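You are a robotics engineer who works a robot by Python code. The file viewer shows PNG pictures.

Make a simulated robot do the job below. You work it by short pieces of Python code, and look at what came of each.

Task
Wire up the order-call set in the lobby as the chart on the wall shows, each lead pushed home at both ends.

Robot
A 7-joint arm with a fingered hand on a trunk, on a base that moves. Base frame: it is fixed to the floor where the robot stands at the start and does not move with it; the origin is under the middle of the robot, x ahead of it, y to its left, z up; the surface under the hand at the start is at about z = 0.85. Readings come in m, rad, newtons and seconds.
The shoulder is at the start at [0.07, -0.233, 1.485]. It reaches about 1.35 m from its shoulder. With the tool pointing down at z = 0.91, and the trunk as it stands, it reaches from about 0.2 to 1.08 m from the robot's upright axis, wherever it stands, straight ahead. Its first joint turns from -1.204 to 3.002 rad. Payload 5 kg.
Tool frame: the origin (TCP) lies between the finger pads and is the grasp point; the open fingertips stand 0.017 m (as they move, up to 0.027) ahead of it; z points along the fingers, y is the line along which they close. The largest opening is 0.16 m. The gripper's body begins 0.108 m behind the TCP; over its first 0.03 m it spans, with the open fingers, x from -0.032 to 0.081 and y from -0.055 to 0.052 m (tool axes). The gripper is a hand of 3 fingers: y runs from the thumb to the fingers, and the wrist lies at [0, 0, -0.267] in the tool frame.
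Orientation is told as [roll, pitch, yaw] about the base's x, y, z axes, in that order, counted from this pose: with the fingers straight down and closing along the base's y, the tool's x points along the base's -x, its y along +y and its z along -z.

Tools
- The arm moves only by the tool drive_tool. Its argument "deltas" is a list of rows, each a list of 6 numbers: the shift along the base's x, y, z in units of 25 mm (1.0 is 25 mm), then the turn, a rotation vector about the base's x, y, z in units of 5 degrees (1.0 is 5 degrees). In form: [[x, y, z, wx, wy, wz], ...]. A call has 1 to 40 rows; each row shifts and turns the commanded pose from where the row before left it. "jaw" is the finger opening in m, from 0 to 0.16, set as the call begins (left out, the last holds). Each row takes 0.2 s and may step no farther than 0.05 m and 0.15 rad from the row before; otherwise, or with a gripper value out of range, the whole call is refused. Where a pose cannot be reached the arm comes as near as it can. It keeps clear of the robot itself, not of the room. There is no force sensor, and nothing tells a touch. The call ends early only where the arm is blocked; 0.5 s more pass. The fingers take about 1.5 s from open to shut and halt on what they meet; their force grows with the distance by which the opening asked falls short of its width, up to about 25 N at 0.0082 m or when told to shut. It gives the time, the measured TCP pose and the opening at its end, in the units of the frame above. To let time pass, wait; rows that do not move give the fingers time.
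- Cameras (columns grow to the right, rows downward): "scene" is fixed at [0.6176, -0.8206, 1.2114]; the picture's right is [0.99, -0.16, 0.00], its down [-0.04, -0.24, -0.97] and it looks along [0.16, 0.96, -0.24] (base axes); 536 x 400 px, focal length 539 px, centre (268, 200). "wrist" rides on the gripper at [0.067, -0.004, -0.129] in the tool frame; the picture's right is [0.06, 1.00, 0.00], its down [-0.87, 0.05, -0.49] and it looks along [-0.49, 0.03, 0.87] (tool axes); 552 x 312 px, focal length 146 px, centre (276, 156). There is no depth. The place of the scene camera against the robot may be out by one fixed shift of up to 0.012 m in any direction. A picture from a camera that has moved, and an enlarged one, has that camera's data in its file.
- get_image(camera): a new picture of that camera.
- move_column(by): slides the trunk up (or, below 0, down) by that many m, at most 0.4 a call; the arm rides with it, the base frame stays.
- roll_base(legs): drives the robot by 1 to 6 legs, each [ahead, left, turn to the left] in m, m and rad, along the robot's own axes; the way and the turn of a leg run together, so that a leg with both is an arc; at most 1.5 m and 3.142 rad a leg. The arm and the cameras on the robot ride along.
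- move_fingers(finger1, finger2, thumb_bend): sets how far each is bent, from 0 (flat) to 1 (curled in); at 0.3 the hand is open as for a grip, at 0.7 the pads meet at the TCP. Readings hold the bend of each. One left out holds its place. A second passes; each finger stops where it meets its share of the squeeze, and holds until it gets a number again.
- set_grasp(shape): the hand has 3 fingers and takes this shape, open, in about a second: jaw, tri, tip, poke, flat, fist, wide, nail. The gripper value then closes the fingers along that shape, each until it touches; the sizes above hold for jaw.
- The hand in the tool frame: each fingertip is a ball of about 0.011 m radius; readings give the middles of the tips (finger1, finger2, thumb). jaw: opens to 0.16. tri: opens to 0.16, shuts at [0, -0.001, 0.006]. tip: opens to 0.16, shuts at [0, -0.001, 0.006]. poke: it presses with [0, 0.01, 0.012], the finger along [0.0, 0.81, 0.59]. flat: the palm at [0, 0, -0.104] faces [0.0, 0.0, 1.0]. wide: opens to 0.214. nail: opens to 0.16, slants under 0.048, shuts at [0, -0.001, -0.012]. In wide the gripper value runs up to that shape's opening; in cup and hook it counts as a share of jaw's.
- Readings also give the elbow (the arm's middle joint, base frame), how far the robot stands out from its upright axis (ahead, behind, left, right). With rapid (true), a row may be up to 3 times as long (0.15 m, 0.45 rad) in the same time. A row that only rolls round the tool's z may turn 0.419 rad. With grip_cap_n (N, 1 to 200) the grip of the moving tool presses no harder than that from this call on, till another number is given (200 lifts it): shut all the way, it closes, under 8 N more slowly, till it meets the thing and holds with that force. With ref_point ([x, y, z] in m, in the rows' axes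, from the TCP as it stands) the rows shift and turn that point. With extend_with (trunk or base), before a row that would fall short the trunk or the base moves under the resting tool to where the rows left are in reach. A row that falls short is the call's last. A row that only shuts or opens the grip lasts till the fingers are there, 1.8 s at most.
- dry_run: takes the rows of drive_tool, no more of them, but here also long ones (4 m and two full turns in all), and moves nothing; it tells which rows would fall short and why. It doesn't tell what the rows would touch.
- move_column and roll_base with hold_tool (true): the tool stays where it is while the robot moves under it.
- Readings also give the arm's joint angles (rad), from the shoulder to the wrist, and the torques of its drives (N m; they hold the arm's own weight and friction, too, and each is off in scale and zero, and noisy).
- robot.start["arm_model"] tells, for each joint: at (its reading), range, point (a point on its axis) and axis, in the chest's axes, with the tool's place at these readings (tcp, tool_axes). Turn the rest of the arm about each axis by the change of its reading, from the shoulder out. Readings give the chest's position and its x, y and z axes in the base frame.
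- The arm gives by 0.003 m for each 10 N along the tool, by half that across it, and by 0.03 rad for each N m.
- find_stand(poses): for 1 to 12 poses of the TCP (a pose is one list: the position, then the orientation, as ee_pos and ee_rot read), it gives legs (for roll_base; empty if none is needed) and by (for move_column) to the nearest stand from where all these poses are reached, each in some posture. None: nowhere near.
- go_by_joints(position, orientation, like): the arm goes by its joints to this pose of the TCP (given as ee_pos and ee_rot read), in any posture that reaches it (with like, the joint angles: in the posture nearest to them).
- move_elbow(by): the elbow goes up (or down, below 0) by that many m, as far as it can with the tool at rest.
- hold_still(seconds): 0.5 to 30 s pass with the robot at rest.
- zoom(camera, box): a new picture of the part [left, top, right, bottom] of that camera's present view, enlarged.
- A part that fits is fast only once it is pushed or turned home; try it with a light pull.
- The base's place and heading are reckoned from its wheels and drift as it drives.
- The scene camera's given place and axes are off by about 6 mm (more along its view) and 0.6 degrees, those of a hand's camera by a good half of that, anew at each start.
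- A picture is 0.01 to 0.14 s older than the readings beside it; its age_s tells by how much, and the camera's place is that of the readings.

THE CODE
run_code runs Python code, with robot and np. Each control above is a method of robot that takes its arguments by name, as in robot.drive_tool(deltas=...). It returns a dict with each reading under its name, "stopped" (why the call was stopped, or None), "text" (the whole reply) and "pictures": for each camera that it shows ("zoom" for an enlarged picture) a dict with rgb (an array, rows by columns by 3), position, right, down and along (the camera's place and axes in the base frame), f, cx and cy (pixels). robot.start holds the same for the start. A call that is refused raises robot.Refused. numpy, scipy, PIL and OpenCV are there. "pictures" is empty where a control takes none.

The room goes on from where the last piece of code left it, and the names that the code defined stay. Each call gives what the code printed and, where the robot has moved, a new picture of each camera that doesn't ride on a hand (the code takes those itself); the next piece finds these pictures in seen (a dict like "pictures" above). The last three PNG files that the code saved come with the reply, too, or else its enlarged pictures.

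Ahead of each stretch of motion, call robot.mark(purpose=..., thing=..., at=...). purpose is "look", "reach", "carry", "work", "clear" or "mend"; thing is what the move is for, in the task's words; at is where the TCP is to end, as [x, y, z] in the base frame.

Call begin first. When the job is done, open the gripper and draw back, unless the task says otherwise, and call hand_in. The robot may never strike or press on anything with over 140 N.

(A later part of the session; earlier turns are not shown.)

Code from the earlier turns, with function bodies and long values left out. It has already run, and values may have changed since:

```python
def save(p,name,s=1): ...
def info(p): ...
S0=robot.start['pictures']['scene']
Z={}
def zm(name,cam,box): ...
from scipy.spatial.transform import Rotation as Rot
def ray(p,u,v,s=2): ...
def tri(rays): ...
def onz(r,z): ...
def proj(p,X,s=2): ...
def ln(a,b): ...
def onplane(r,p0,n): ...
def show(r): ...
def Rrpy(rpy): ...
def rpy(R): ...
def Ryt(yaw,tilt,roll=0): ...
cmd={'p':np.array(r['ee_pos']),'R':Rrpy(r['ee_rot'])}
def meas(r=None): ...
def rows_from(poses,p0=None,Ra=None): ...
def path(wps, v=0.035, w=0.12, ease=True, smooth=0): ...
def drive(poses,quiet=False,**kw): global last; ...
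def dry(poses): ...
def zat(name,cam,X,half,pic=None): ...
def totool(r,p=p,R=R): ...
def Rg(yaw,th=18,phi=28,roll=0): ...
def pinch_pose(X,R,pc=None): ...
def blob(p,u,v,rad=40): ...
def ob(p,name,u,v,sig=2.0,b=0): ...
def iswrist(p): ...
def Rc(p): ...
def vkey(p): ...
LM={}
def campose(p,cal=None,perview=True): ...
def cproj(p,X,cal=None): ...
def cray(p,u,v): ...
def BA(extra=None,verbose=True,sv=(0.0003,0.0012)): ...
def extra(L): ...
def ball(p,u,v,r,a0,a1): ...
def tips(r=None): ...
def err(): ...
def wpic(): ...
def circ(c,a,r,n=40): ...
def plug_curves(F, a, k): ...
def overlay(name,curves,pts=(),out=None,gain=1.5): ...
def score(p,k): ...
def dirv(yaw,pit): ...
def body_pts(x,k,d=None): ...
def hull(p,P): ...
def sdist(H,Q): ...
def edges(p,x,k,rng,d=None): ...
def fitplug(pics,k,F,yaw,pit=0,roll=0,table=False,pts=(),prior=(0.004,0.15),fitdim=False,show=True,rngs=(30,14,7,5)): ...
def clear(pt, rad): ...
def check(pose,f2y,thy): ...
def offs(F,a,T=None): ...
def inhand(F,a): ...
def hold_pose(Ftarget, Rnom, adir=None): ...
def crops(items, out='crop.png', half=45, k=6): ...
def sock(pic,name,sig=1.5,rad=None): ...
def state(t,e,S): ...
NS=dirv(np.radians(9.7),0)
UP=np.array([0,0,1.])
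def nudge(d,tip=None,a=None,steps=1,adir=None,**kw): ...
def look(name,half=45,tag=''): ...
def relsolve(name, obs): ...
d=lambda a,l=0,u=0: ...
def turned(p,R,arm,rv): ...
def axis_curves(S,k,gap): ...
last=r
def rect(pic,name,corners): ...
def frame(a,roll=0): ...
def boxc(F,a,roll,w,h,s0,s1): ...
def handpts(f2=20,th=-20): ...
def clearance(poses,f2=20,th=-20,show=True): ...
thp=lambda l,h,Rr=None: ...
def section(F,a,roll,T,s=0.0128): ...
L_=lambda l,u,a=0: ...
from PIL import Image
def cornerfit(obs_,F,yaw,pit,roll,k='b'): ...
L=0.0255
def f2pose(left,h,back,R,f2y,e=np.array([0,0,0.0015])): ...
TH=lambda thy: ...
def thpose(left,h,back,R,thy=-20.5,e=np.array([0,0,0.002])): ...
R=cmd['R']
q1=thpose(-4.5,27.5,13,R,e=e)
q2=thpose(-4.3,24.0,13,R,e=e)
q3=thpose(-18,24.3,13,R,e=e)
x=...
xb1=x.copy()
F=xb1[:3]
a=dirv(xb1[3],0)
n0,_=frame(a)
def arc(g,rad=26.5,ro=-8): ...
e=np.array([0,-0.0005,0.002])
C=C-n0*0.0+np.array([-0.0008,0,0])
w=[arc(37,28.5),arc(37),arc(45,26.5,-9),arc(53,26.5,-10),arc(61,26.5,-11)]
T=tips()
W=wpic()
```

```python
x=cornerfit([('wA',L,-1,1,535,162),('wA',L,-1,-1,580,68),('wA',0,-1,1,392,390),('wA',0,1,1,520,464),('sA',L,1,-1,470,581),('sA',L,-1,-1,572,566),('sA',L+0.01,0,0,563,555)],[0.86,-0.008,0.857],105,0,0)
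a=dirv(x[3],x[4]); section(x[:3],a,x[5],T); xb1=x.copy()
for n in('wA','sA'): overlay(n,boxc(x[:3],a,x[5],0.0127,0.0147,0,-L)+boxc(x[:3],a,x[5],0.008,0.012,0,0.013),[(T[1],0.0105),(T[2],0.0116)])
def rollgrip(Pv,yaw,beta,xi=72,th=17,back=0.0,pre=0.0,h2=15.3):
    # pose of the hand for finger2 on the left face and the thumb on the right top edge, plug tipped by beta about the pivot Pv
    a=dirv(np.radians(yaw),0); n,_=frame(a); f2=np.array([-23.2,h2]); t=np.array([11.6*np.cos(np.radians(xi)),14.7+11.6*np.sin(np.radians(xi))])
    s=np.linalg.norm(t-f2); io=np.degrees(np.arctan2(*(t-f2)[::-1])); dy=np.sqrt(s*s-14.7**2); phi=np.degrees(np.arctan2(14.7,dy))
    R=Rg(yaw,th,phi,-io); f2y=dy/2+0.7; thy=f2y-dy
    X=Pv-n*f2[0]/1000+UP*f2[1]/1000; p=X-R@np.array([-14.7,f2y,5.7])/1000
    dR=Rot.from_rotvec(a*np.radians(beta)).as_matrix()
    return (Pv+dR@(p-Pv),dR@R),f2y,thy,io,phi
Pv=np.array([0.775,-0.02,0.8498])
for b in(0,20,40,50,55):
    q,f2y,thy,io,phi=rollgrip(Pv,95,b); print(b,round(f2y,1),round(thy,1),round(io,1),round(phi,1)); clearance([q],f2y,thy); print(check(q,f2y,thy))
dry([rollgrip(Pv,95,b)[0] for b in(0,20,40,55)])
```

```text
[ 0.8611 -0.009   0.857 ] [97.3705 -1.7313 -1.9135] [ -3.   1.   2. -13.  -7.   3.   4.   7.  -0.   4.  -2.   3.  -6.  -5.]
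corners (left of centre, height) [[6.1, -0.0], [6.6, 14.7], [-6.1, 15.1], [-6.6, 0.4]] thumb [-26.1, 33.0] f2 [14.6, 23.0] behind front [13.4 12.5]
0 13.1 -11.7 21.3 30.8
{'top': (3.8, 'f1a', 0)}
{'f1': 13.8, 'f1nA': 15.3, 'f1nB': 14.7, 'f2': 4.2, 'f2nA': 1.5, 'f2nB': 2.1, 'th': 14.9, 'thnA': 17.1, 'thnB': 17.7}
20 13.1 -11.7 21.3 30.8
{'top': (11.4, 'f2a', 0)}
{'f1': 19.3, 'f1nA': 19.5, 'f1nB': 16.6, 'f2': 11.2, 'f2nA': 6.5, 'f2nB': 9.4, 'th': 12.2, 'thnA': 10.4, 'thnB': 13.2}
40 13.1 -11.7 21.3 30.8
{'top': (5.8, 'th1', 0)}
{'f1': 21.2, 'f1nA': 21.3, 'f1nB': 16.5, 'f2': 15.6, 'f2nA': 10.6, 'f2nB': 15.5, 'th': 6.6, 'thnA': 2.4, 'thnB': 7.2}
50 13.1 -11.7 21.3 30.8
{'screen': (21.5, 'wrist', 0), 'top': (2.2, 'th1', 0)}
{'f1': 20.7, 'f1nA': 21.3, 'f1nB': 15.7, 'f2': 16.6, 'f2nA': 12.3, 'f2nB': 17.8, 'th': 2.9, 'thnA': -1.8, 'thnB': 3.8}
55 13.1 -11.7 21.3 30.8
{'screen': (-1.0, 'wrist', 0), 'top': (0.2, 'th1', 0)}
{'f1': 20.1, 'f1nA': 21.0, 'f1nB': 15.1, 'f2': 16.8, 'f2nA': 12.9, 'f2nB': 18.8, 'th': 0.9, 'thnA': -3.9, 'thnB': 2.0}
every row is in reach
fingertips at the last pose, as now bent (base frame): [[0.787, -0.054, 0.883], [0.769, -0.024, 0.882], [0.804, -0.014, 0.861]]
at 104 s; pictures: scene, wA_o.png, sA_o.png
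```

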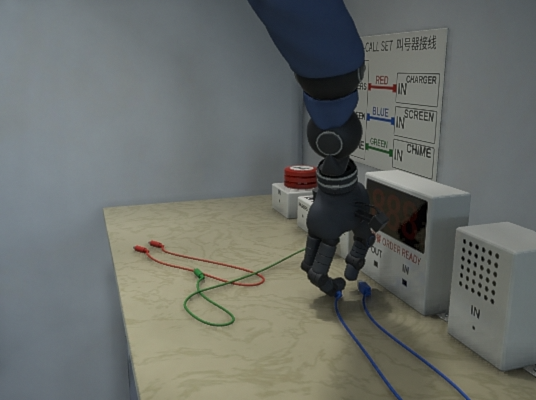

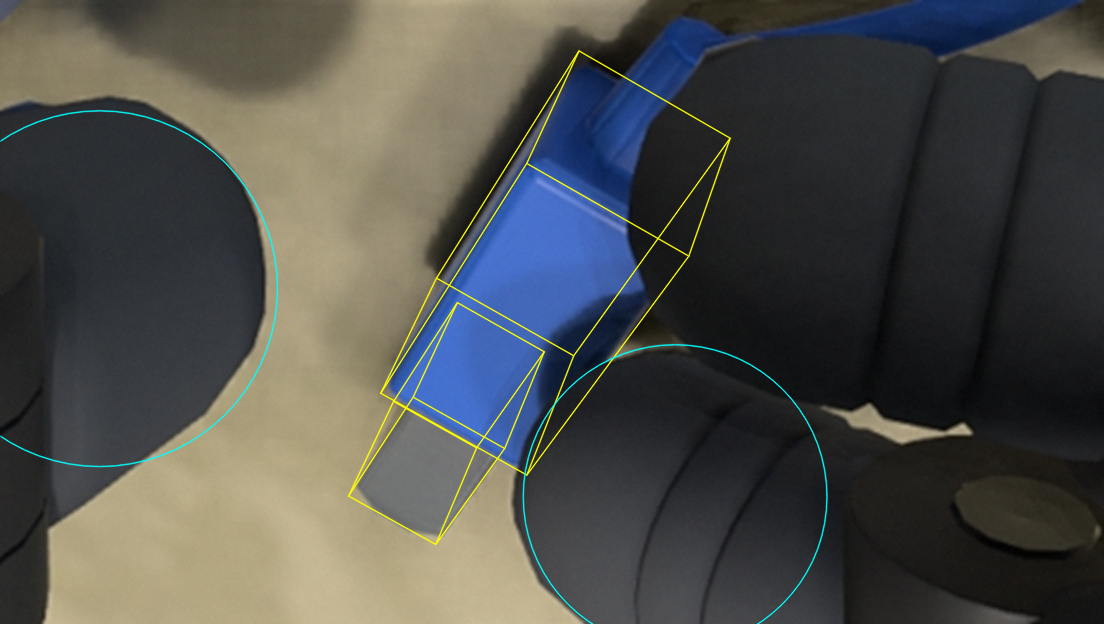

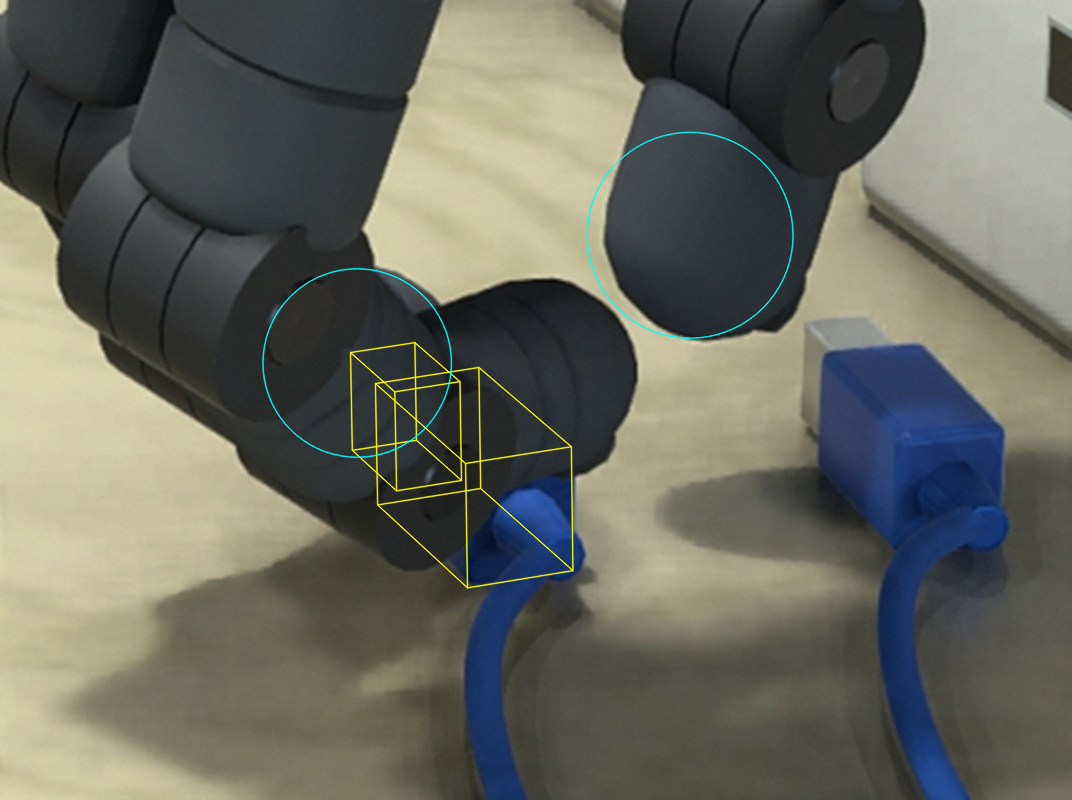

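```python
F=xb1[:3]+np.array([0.0003,0,0]); a=dirv(np.radians(98),0); n0,_=frame(a); C=F-a*0.0135; C[2]=0.8498
PCB=np.array([-0.0076,0.00055,0.0054]); e=np.array([0,-0.0005,0.0019])
R=Rg(97,17,25.5,1)
q=pinch_pose(C+UP*0.0160-e,R,PCB)
q0=pinch_pose(C+UP*0.026-e+n0*0.0,Rg(94,17,26,-6),PCB)
clearance([q0,q],20.8,-20.5); print(check((q[0]+e,q[1]),20.8,-20.5))
robot.mark(purpose='reach',thing='blue lead plug',at=q[0].tolist())
drive(path([q0,q],v=0.005,w=0.05,smooth=0.8),quiet=True)
last=robot.move_fingers(finger2=0.682,thumb_bend=0.686); print(last['fingertips'],last['bend'])
T=tips(); print(T); section(F,a,0,T)
W=wpic()
zat('wA','wrist',C+UP*0.008,36,W); zat('sA','scene',C+UP*0.012,36,S0)
```

```text
{'screen': (13.4, 'th2', 1), 'top': (2.5, 'th1', 1)}
{'f1': 13.0, 'f1nA': 13.0, 'f1nB': 9.7, 'f2': 4.3, 'f2nA': -0.6, 'f2nB': 2.7, 'th': 5.2, 'thnA': 2.8, 'thnB': 6.0}
err mm [-0.  -1.4  2.2] deg [ 0.34  0.13 -0.21]
[[0.0148, 0.0235, -0.0122], [-0.0157, 0.0142, 0.0061], [-0.0001, -0.0159, 0.0054]] [0.69, 0.68, 0.68]
[[ 0.8567 -0.058   0.8742]
 [ 0.8477 -0.0233  0.8663]
 [ 0.8815 -0.0205  0.8659]]
corners (left of centre, height) [[6.3, -0.2], [6.3, 14.5], [-6.3, 14.5], [-6.3, -0.2]] thumb [-18.3, 16.1] f2 [15.5, 16.5] behind front [12.2 14.2]
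at 107 s; pictures: scene, wA.png, sA.png
```

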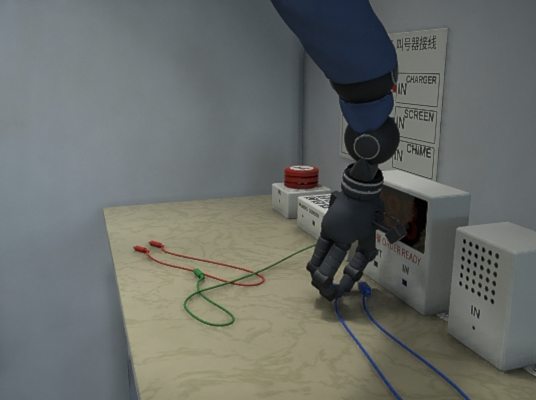

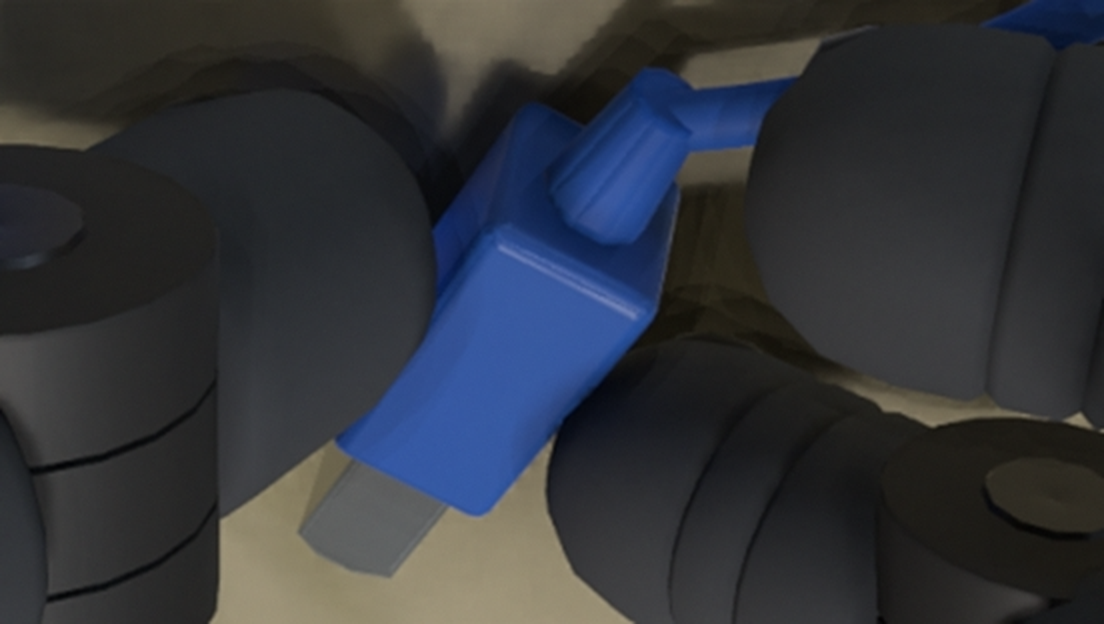

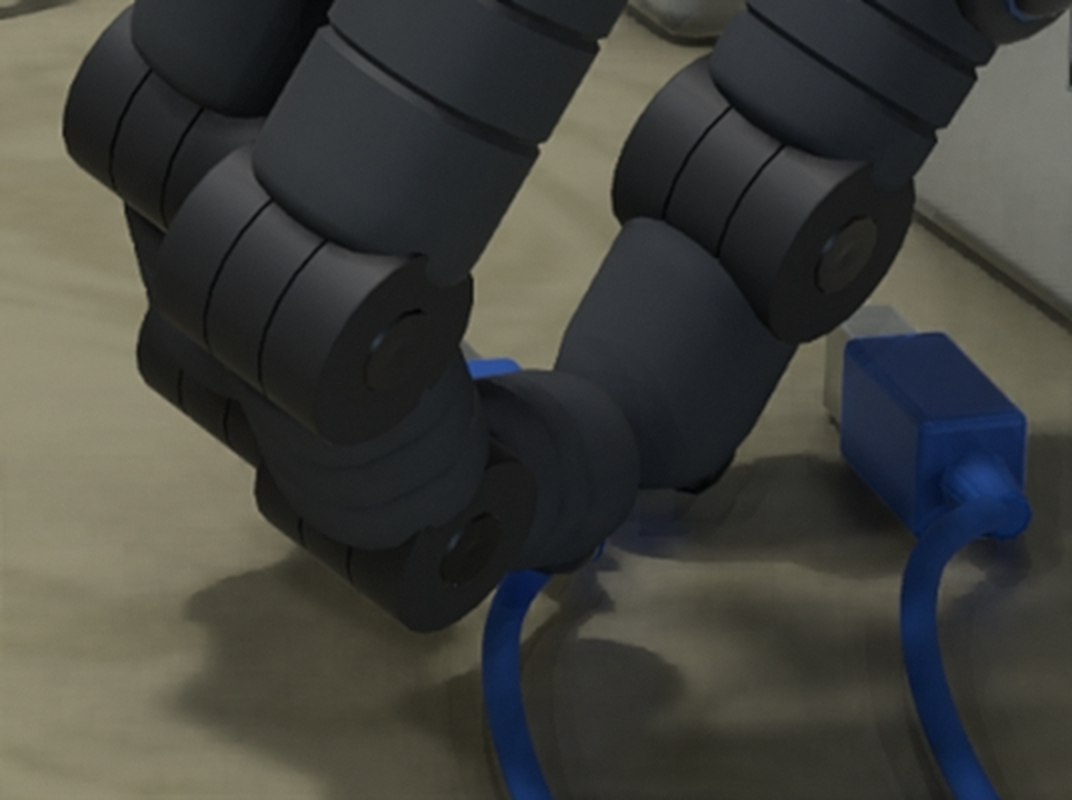

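```python
C1=np.array([0.752,-0.012,0.8498]); R=Rg(95,17,25.5,0)
qa=(cmd['p']+UP*0.004+n0*0.008,cmd['R']); qb=pinch_pose(C1+UP*0.020-e-n0*0.012,R,PCB); qc=pinch_pose(C1+UP*0.0163-e,R,PCB)
robot.mark(purpose='carry',thing='blue lead plug',at=qc[0].tolist())
drive(path([qa,qb,qc],v=0.015,w=0.05,smooth=0.5),quiet=True)
T=tips(); print(T)
W=wpic()
zat('wA','wrist',C1+UP*0.008,36,W); zat('sA','scene',C1+UP*0.012,36,S0)
```

```text
err mm [ 0.2 -0.7  1.9] deg [ 0.22  0.19 -0.03]
[[ 0.7441 -0.047   0.874 ]
 [ 0.7363 -0.012   0.8659]
 [ 0.7701 -0.0104  0.8662]]
at 110 s; pictures: scene, wA.png, sA.png
```

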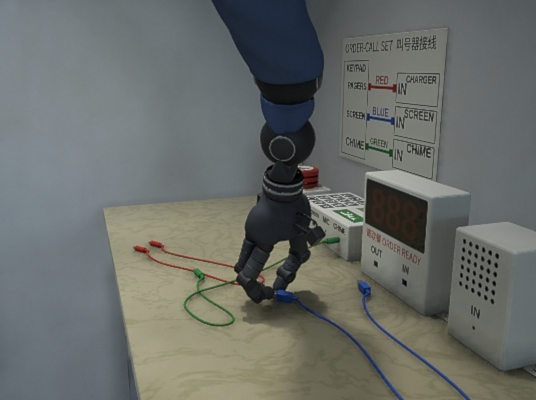

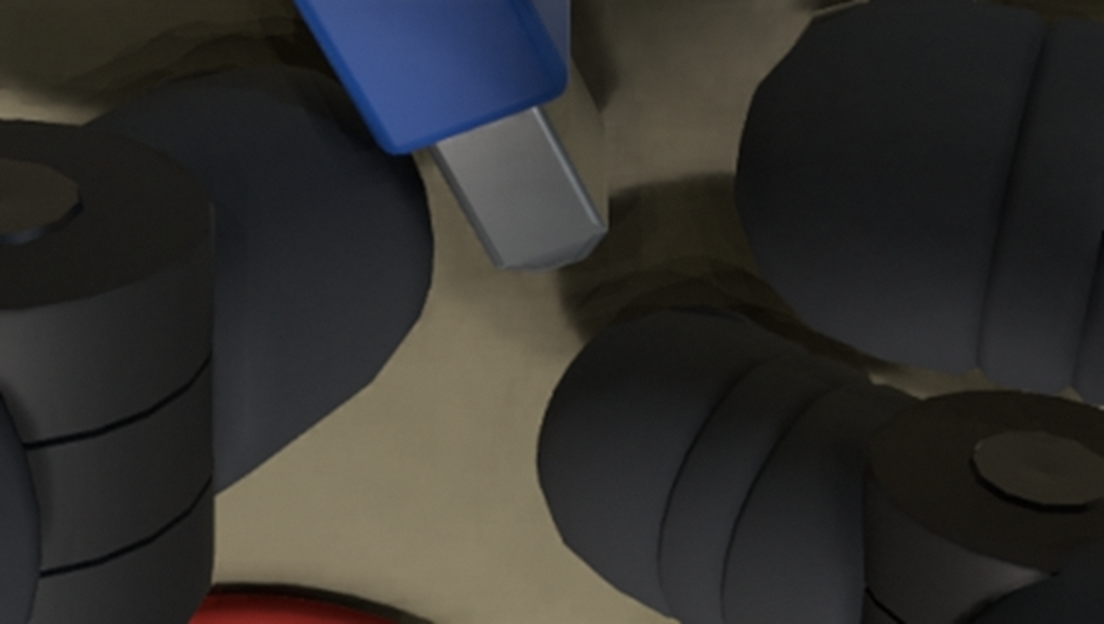

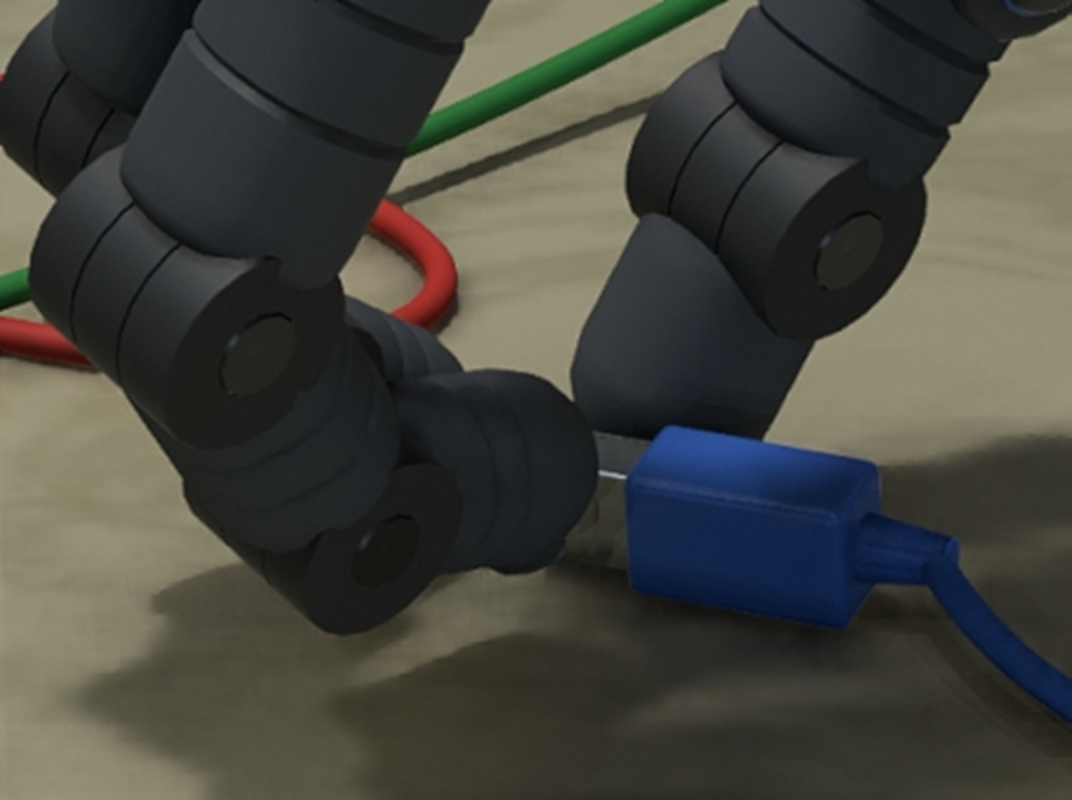

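```python
zat('wB','wrist',np.array([0.772,-0.036,0.857]),42,W)
zm('wC','wrist',[150,0,420,153])
```

```text
at 110 s; pictures: wB.png, wC.png
```

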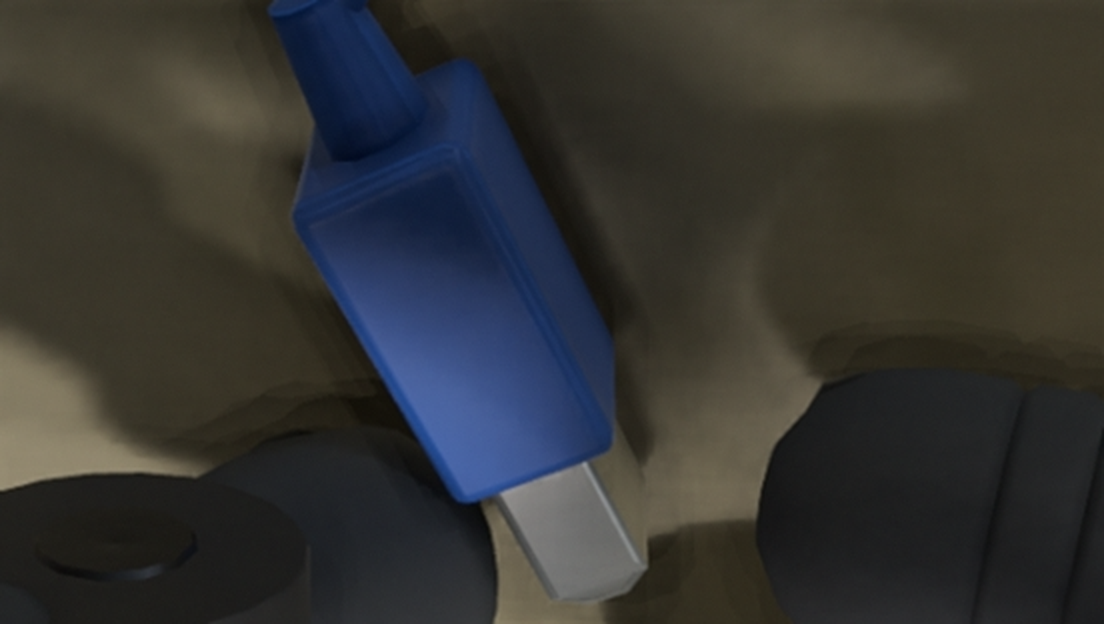

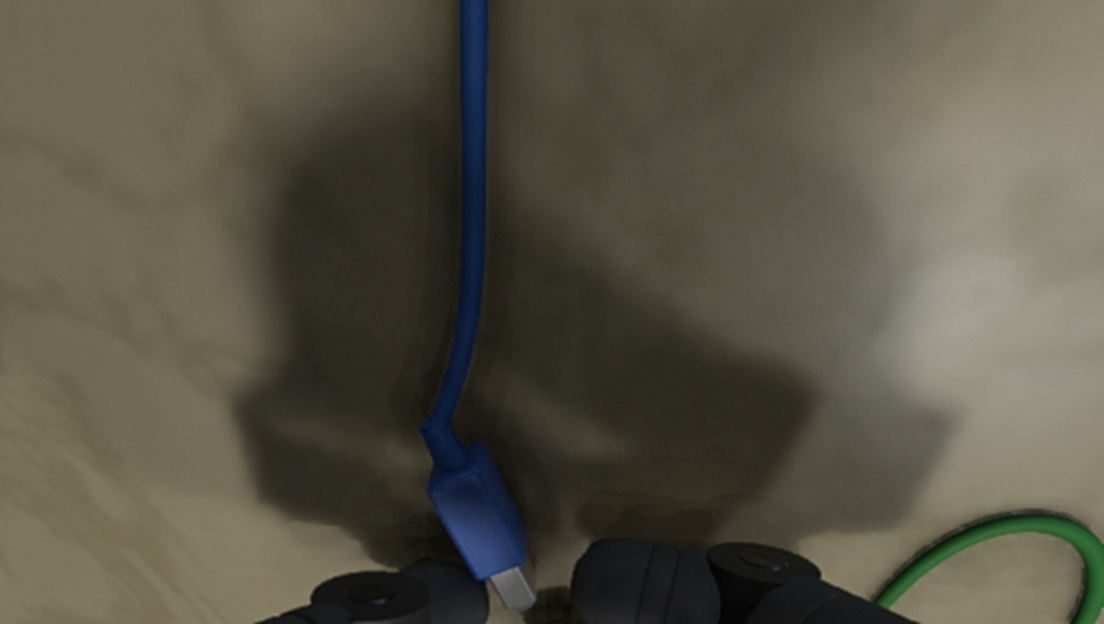

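```python
x=cornerfit([('wB',L,-1,1,295,212),('wB',L,1,1,458,148),('wB',L,1,-1,470,60),('wB',0,-1,1,462,501),('wB',0,1,1,610,447),('sA',L,1,-1,842,627),('sA',L,1,1,840,516),('sA',L,-1,1,877,465),('sA',0,1,1,627,479),('sA',0,1,-1,632,587),('sA',0,-1,1,670,427)],[0.765,-0.028,0.857],150,0,0)
a=dirv(x[3],x[4]); section(x[:3],a,x[5],T); xb1=x.copy()
F,a,y=fitplug(['wB','sA'],'b',x[:3],np.degrees(x[3]),table=True,fitdim=True)
for yaw in(150,130,115):
  a_=dirv(np.radians(yaw),0); n_,_=frame(a_); Pv=F-dirv(y[3],0)*0.0135-n_*0.00635; Pv[2]=0.8498
  for b in(0,50,58):
    q,f2y,thy,io,phi=rollgrip(Pv,yaw,b); print(yaw,b,end=' '); clearance([q],f2y,thy)
  dry([rollgrip(Pv,yaw,b)[0] for b in(0,20,40,58)])
```

```text
[ 0.7647 -0.0279  0.858 ] [146.2521  -0.1795  -7.911 ] [-4.  7.  4.  3.  5. -5. -0. 14.  7. 16. 12.  9.  8.  7. 13.  2.  4.  5.  6.  9.  5.  2.]
corners (left of centre, height) [[5.3, 0.1], [7.3, 14.6], [-5.3, 16.4], [-7.3, 1.8]] thumb [-17.6, 16.4] f2 [2.6, 16.1] behind front [-32.4  -5.2]
F [ 0.7652 -0.0286  0.8584] yaw/pit/roll [146.96  -0.16  -7.49] dims [25.14 12.58 14.67] n [206, 76] rms px [0.37, 0.39]
150 0 {'top': (3.8, 'f1a', 0)}
150 50 {'screen': (2.1, 'cam', 0), 'top': (2.2, 'th1', 0)}
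150 58 {'screen': (-23.8, 'wrist', 0), 'top': (-1.1, 'th1', 0)}
would fall short: row 4 (row 4: joint 3, 5 at its end (1 is at the shoulder); short by 0.005 m and 0.14 rad; the last pose is in reach with the trunk moved by 0.05 m; with extend_with the robot looks for a place from which the rows are in reach)
fingertips at the last pose, as now bent (base frame): [[0.815, -0.039, 0.882], [0.78, -0.031, 0.88], [0.792, -0.006, 0.861]]
130 0 {'top': (3.8, 'f1a', 0)}
130 50 {'screen': (-3.0, 'wrist', 0), 'top': (2.2, 'th1', 0)}
130 58 {'screen': (-30.6, 'wrist', 0), 'top': (-1.1, 'th1', 0)}
would fall short: row 4 (row 4: joint 3, 5 at its end (1 is at the shoulder); short by 0.004 m and 0.14 rad; no clear posture reaches the last pose from here; it does with the base 0.1 m ahead and 0.0 to the left; it does with the tool turned by [0.192, -0.122, -0.14] rad about the base axes; with extend_with the robot looks for a place from which the rows are in reach)
fingertips at the last pose, as now bent (base frame): [[0.812, -0.052, 0.882], [0.781, -0.032, 0.88], [0.801, -0.013, 0.861]]
115 0 {'top': (3.8, 'f1a', 0)}
115 50 {'screen': (1.1, 'wrist', 0), 'top': (2.2, 'th1', 0)}
115 58 {'screen': (-28.5, 'wrist', 0), 'top': (-1.1, 'th1', 0)}
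would fall short: row 4 (row 4: joint 3 at its end (1 is at the shoulder); short by 0.002 m and 0.087 rad; the last pose is in reach with the trunk moved by -0.3 m; with extend_with the robot looks for a place from which the rows are in reach)
fingertips at the last pose, as now bent (base frame): [[0.807, -0.06, 0.882], [0.782, -0.034, 0.88], [0.806, -0.02, 0.861]]
at 110 s; pictures: scene, wB_o.png, sA_o.png
```

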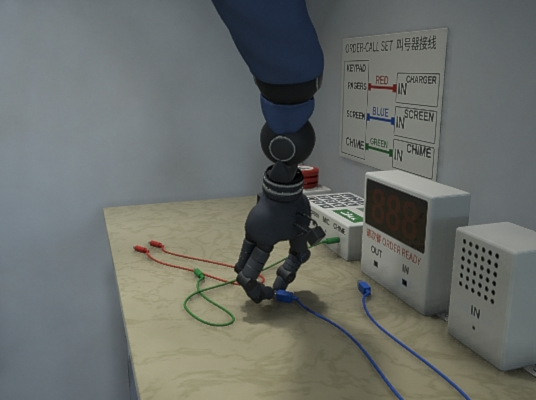

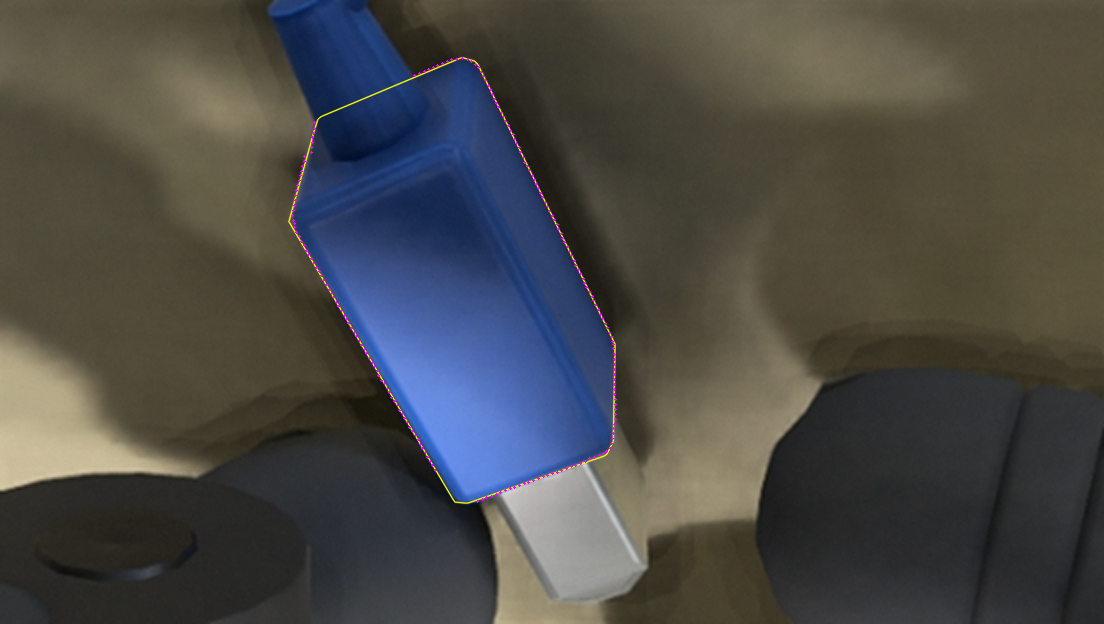

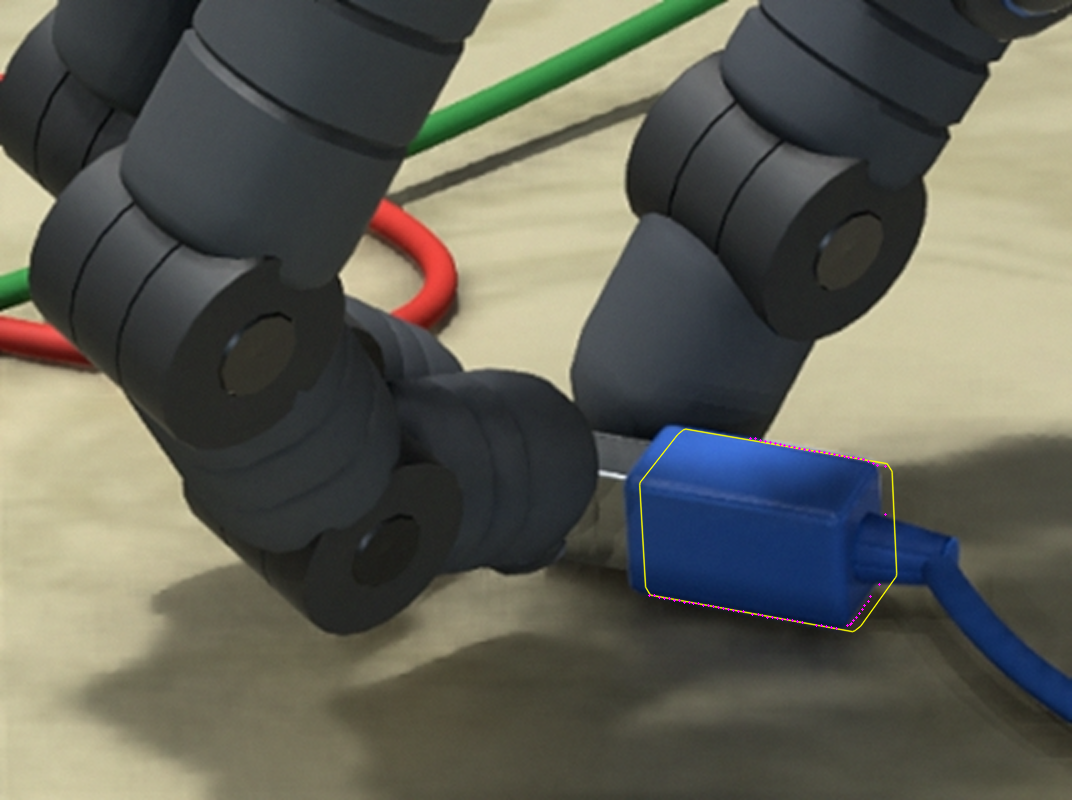

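```python
zat('sG','scene',LM['CHIME']-NS*0.06,45,S0)
zm('sBl','scene',[270,270,470,400])
Image.fromarray(W['rgb']).resize((1104,624),Image.LANCZOS).save('wrist_now.png')
print(list(Z.keys()))
```

```text
['s_red', 's_blue', 's_chime', 'w_red', 'w_blue', 'w_key', 's_key', 's_chg', 's_hand', 's_h1', 'w_g1', 's_h1b', 'w_h1', 's_h2', 'w_h2', 's_h3', 'w_g3', 'w3_sock', 'w3_red', 'w3_g', 's_g', 'w_g', 'w_g0', 's_fing', 's_edge', 'w_edge', 's_g2', 'w_g2', 'w_k', 'w_out', 'w_in', 'w_b5', 'w_gt', 's', 'w', 's0', 'w0', 'w6_b', 'w6_s', 's_blue2', 'wA', 'wB', 'sA', 'wC', 'sG', 'sBl']
at 110 s; pictures: sG.png, sBl.png, wrist_now.png
```

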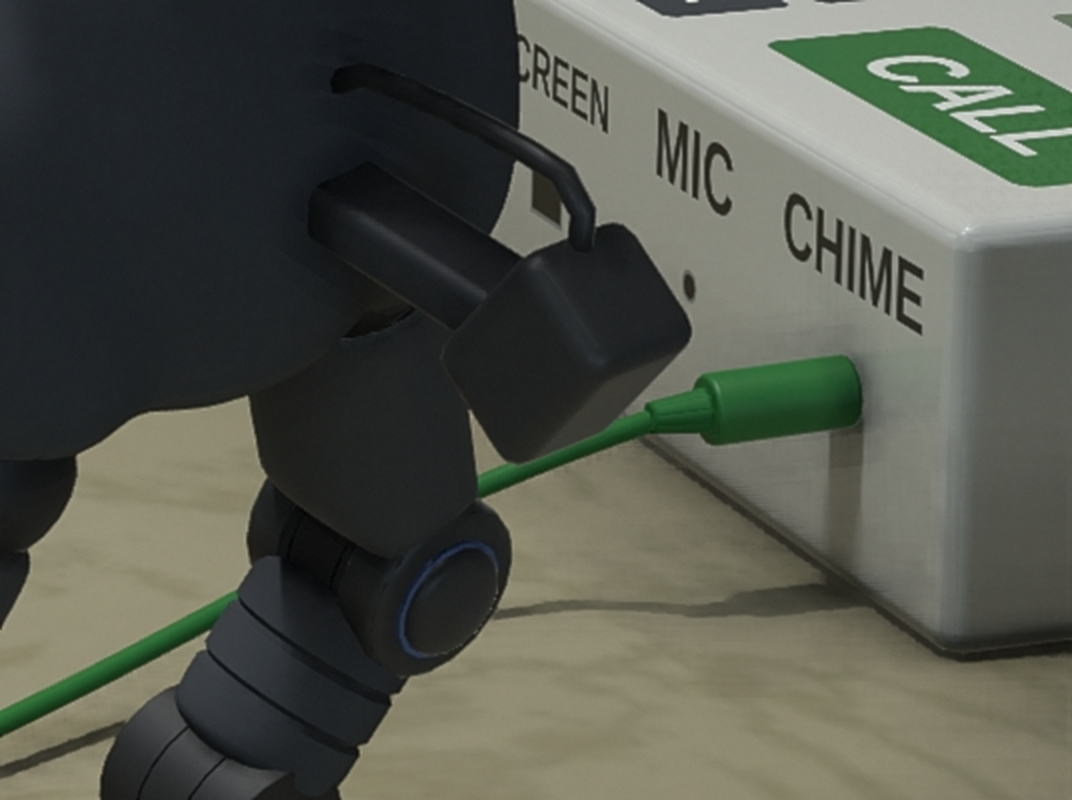

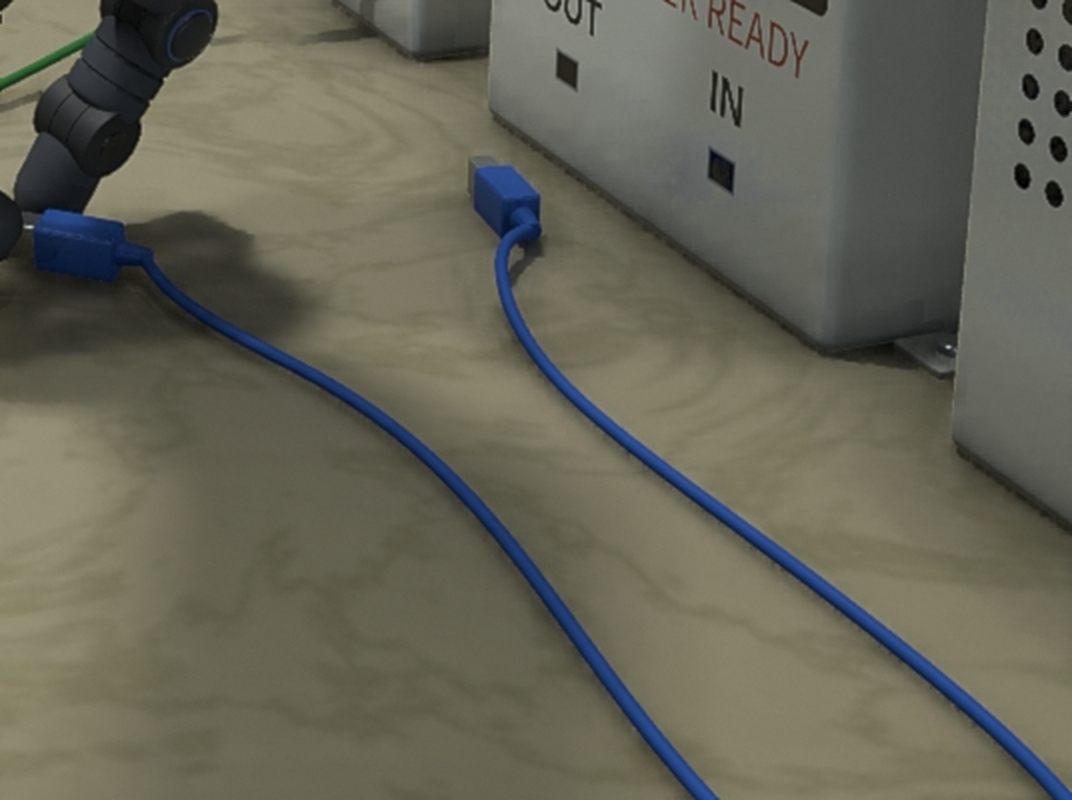

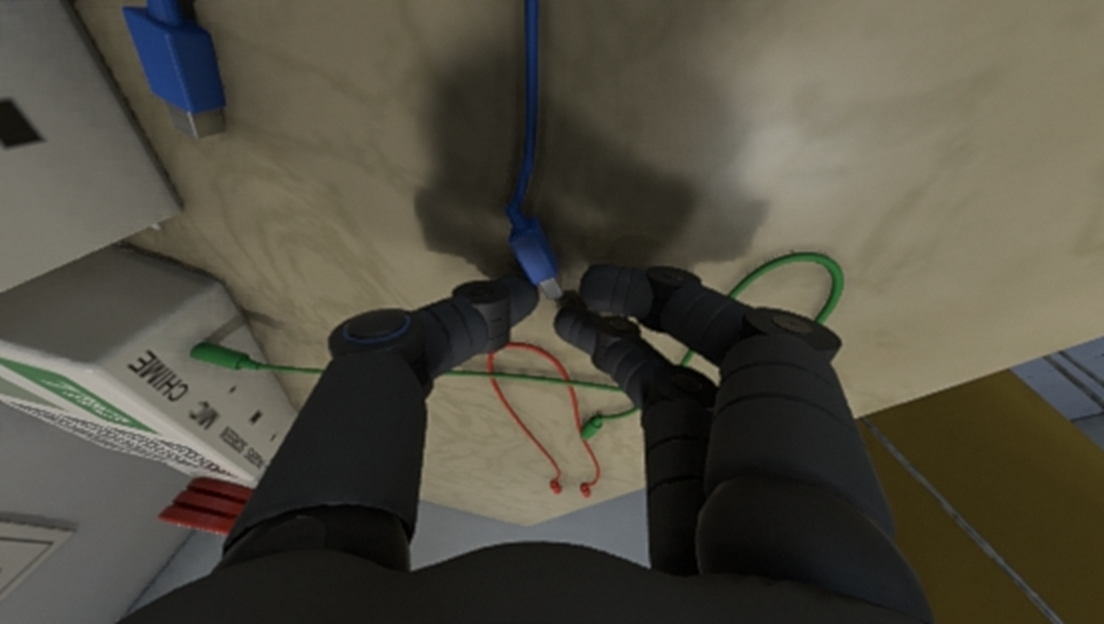

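```python
def sheet(names,out,cols=3,w=552):
    ims=[Image.fromarray(np.clip(np.asarray(Z[n]['rgb']).astype(float)*1.4,0,255).astype(np.uint8)) for n in names]
    ims=[i.resize((w,int(i.height*w/i.width))) for i in ims]; h=max(i.height for i in ims); rows=(len(ims)+cols-1)//cols
    S=Image.new('RGB',(cols*w,rows*h))
    for k,i in enumerate(ims): S.paste(i,((k%cols)*w,(k//cols)*h))
    S.save(out)
sheet(['s_red','s_blue','w_red','w_blue','w_g1','w_g3','w3_red','w3_g','w_g0'],'sheet1.png')
sheet(['w_g','w_g2','w_gt','w','w0','w6_b','w_b5','s_g2','s_blue2'],'sheet2.png')
```

```text
at 110 s; pictures: sheet1.png, sheet2.png
```

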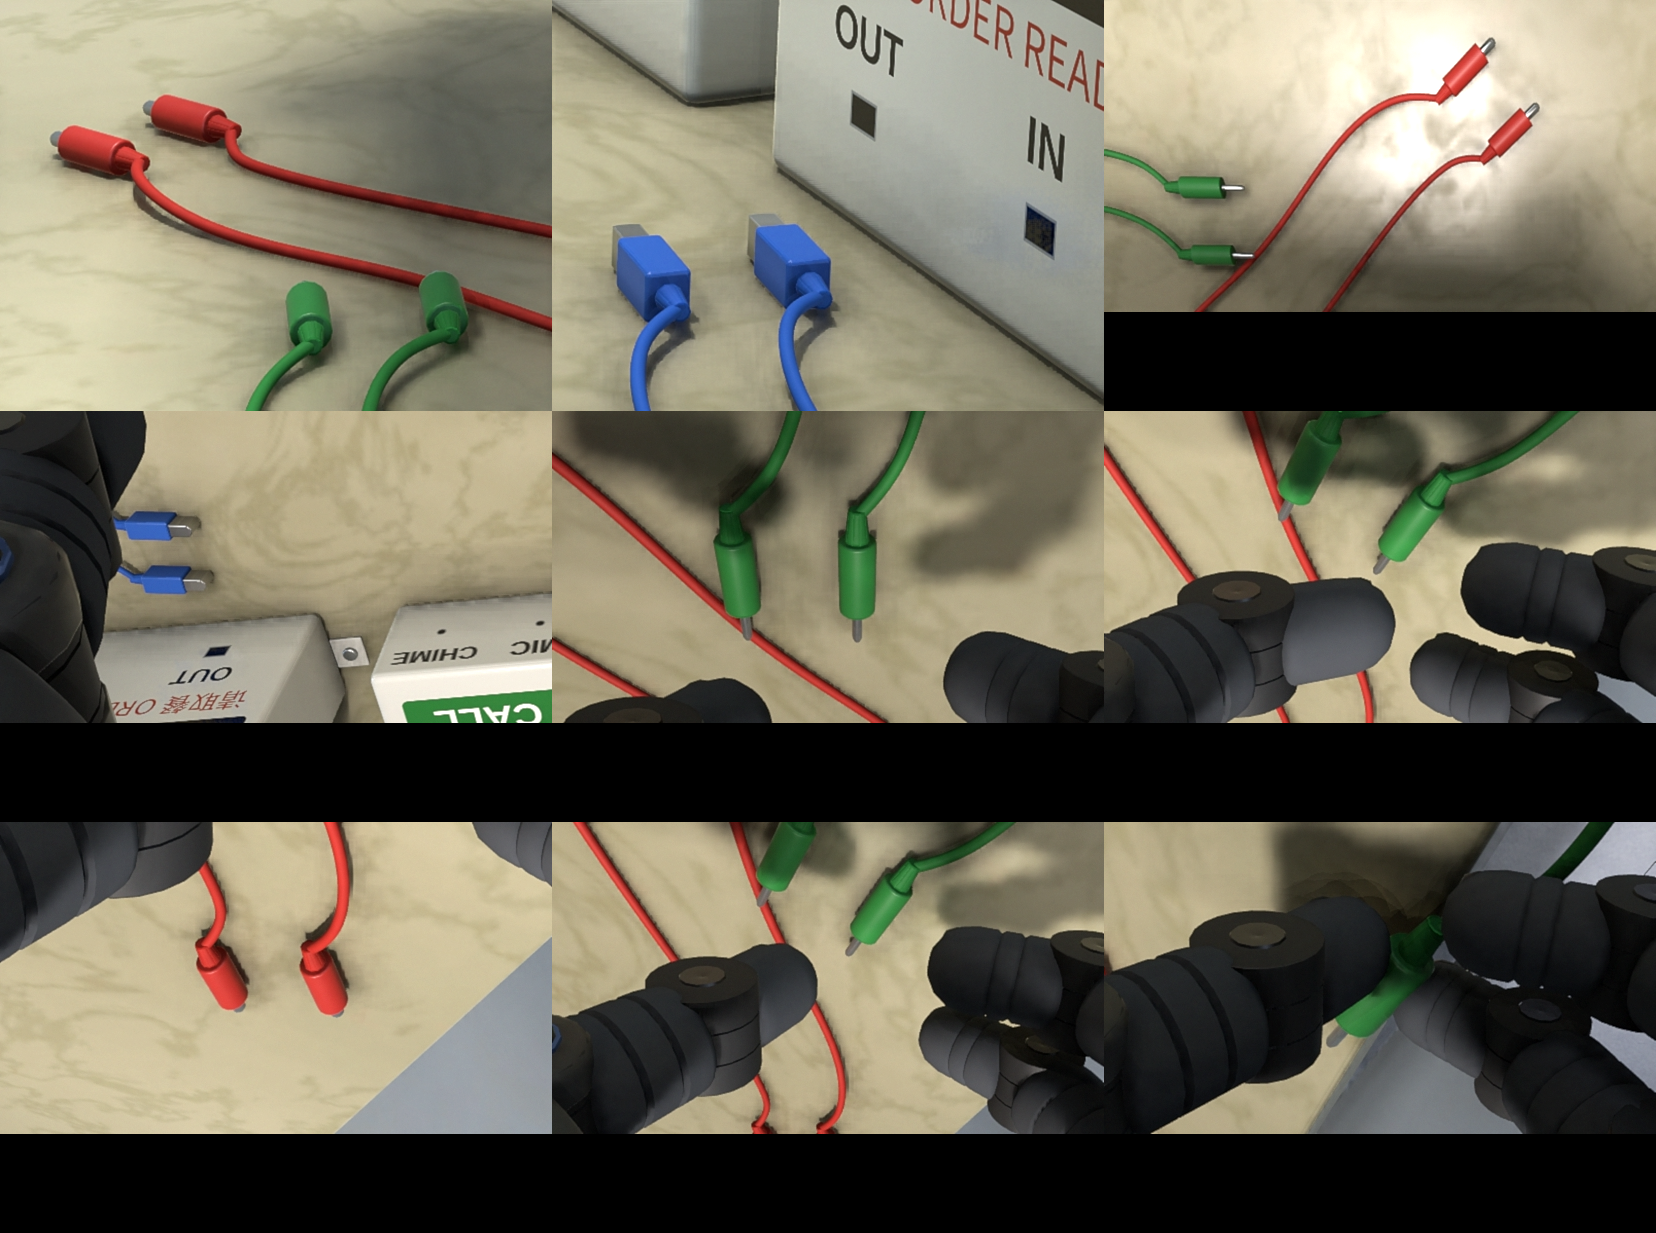

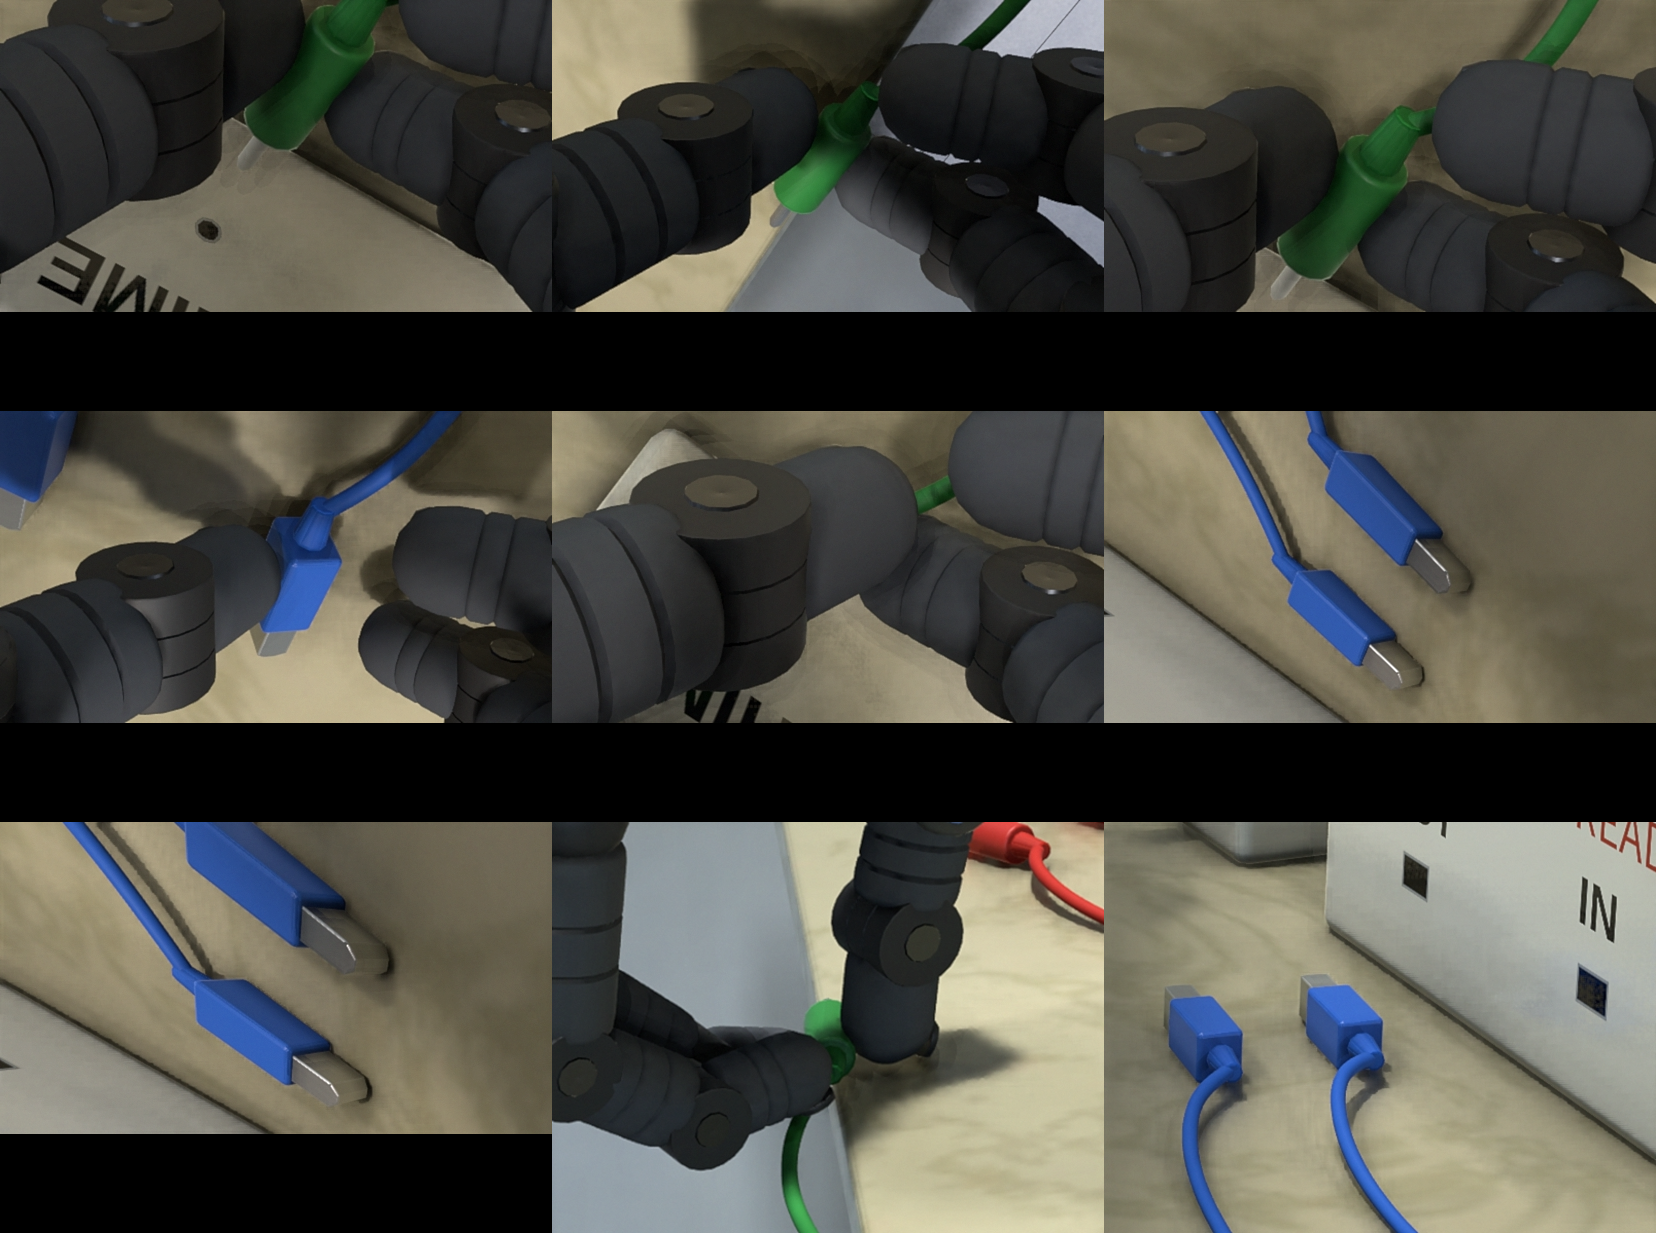

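```python
Sn=robot.get_image(camera='scene')['pictures']['scene']
for nm,(u,v) in dict(gl1=(440,650),gl2=(467,638),gl3=(370,610),gl4=(400,583),rl=(527,560),g2=(398,546),bc1=(800,799),bc2=(935,799),b2=(729,578)).items():
    print(nm,np.round(onz(cray(Sn,u,v),0.852),3))
for Pv in([0.70,-0.10],[0.66,-0.14],[0.56,-0.17]):
  Pv=np.r_[Pv,0.8498]
  for yaw in(100,80):
    print(Pv,yaw,end=' '); clearance([rollgrip(Pv,yaw,58)[0]],13,-12)
    r=robot.dry_run(deltas=rows_from([rollgrip(Pv,yaw,b)[0] for b in(0,20,40,58)])); print(r['text'][:200].split('\n')[0])
```

```text
gl1 [ 0.664 -0.104  0.852]
gl2 [ 0.685 -0.088  0.852]
gl3 [ 0.614 -0.027  0.852]
gl4 [0.64  0.023 0.852]
rl [0.753 0.056 0.852]
g2 [0.641 0.108 0.852]
bc1 [ 0.853 -0.321  0.852]
bc2 [ 0.929 -0.333  0.852]
b2 [ 0.917 -0.012  0.852]
[ 0.7    -0.1     0.8498] 100 {'top': (-1.2, 'th1', 0)}
every row is in reach
[ 0.7    -0.1     0.8498] 80 {'top': (-1.2, 'th1', 0)}
every row is in reach
[ 0.66   -0.14    0.8498] 100 {'top': (-1.2, 'th1', 0)}
every row is in reach
[ 0.66   -0.14    0.8498] 80 {'top': (-1.2, 'th1', 0)}
every row is in reach
[ 0.56   -0.17    0.8498] 100 {'top': (-1.2, 'th1', 0)}
every row is in reach
[ 0.56   -0.17    0.8498] 80 {'top': (-1.2, 'th1', 0)}
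every row is in reach
at 110 s; pictures: scene
```

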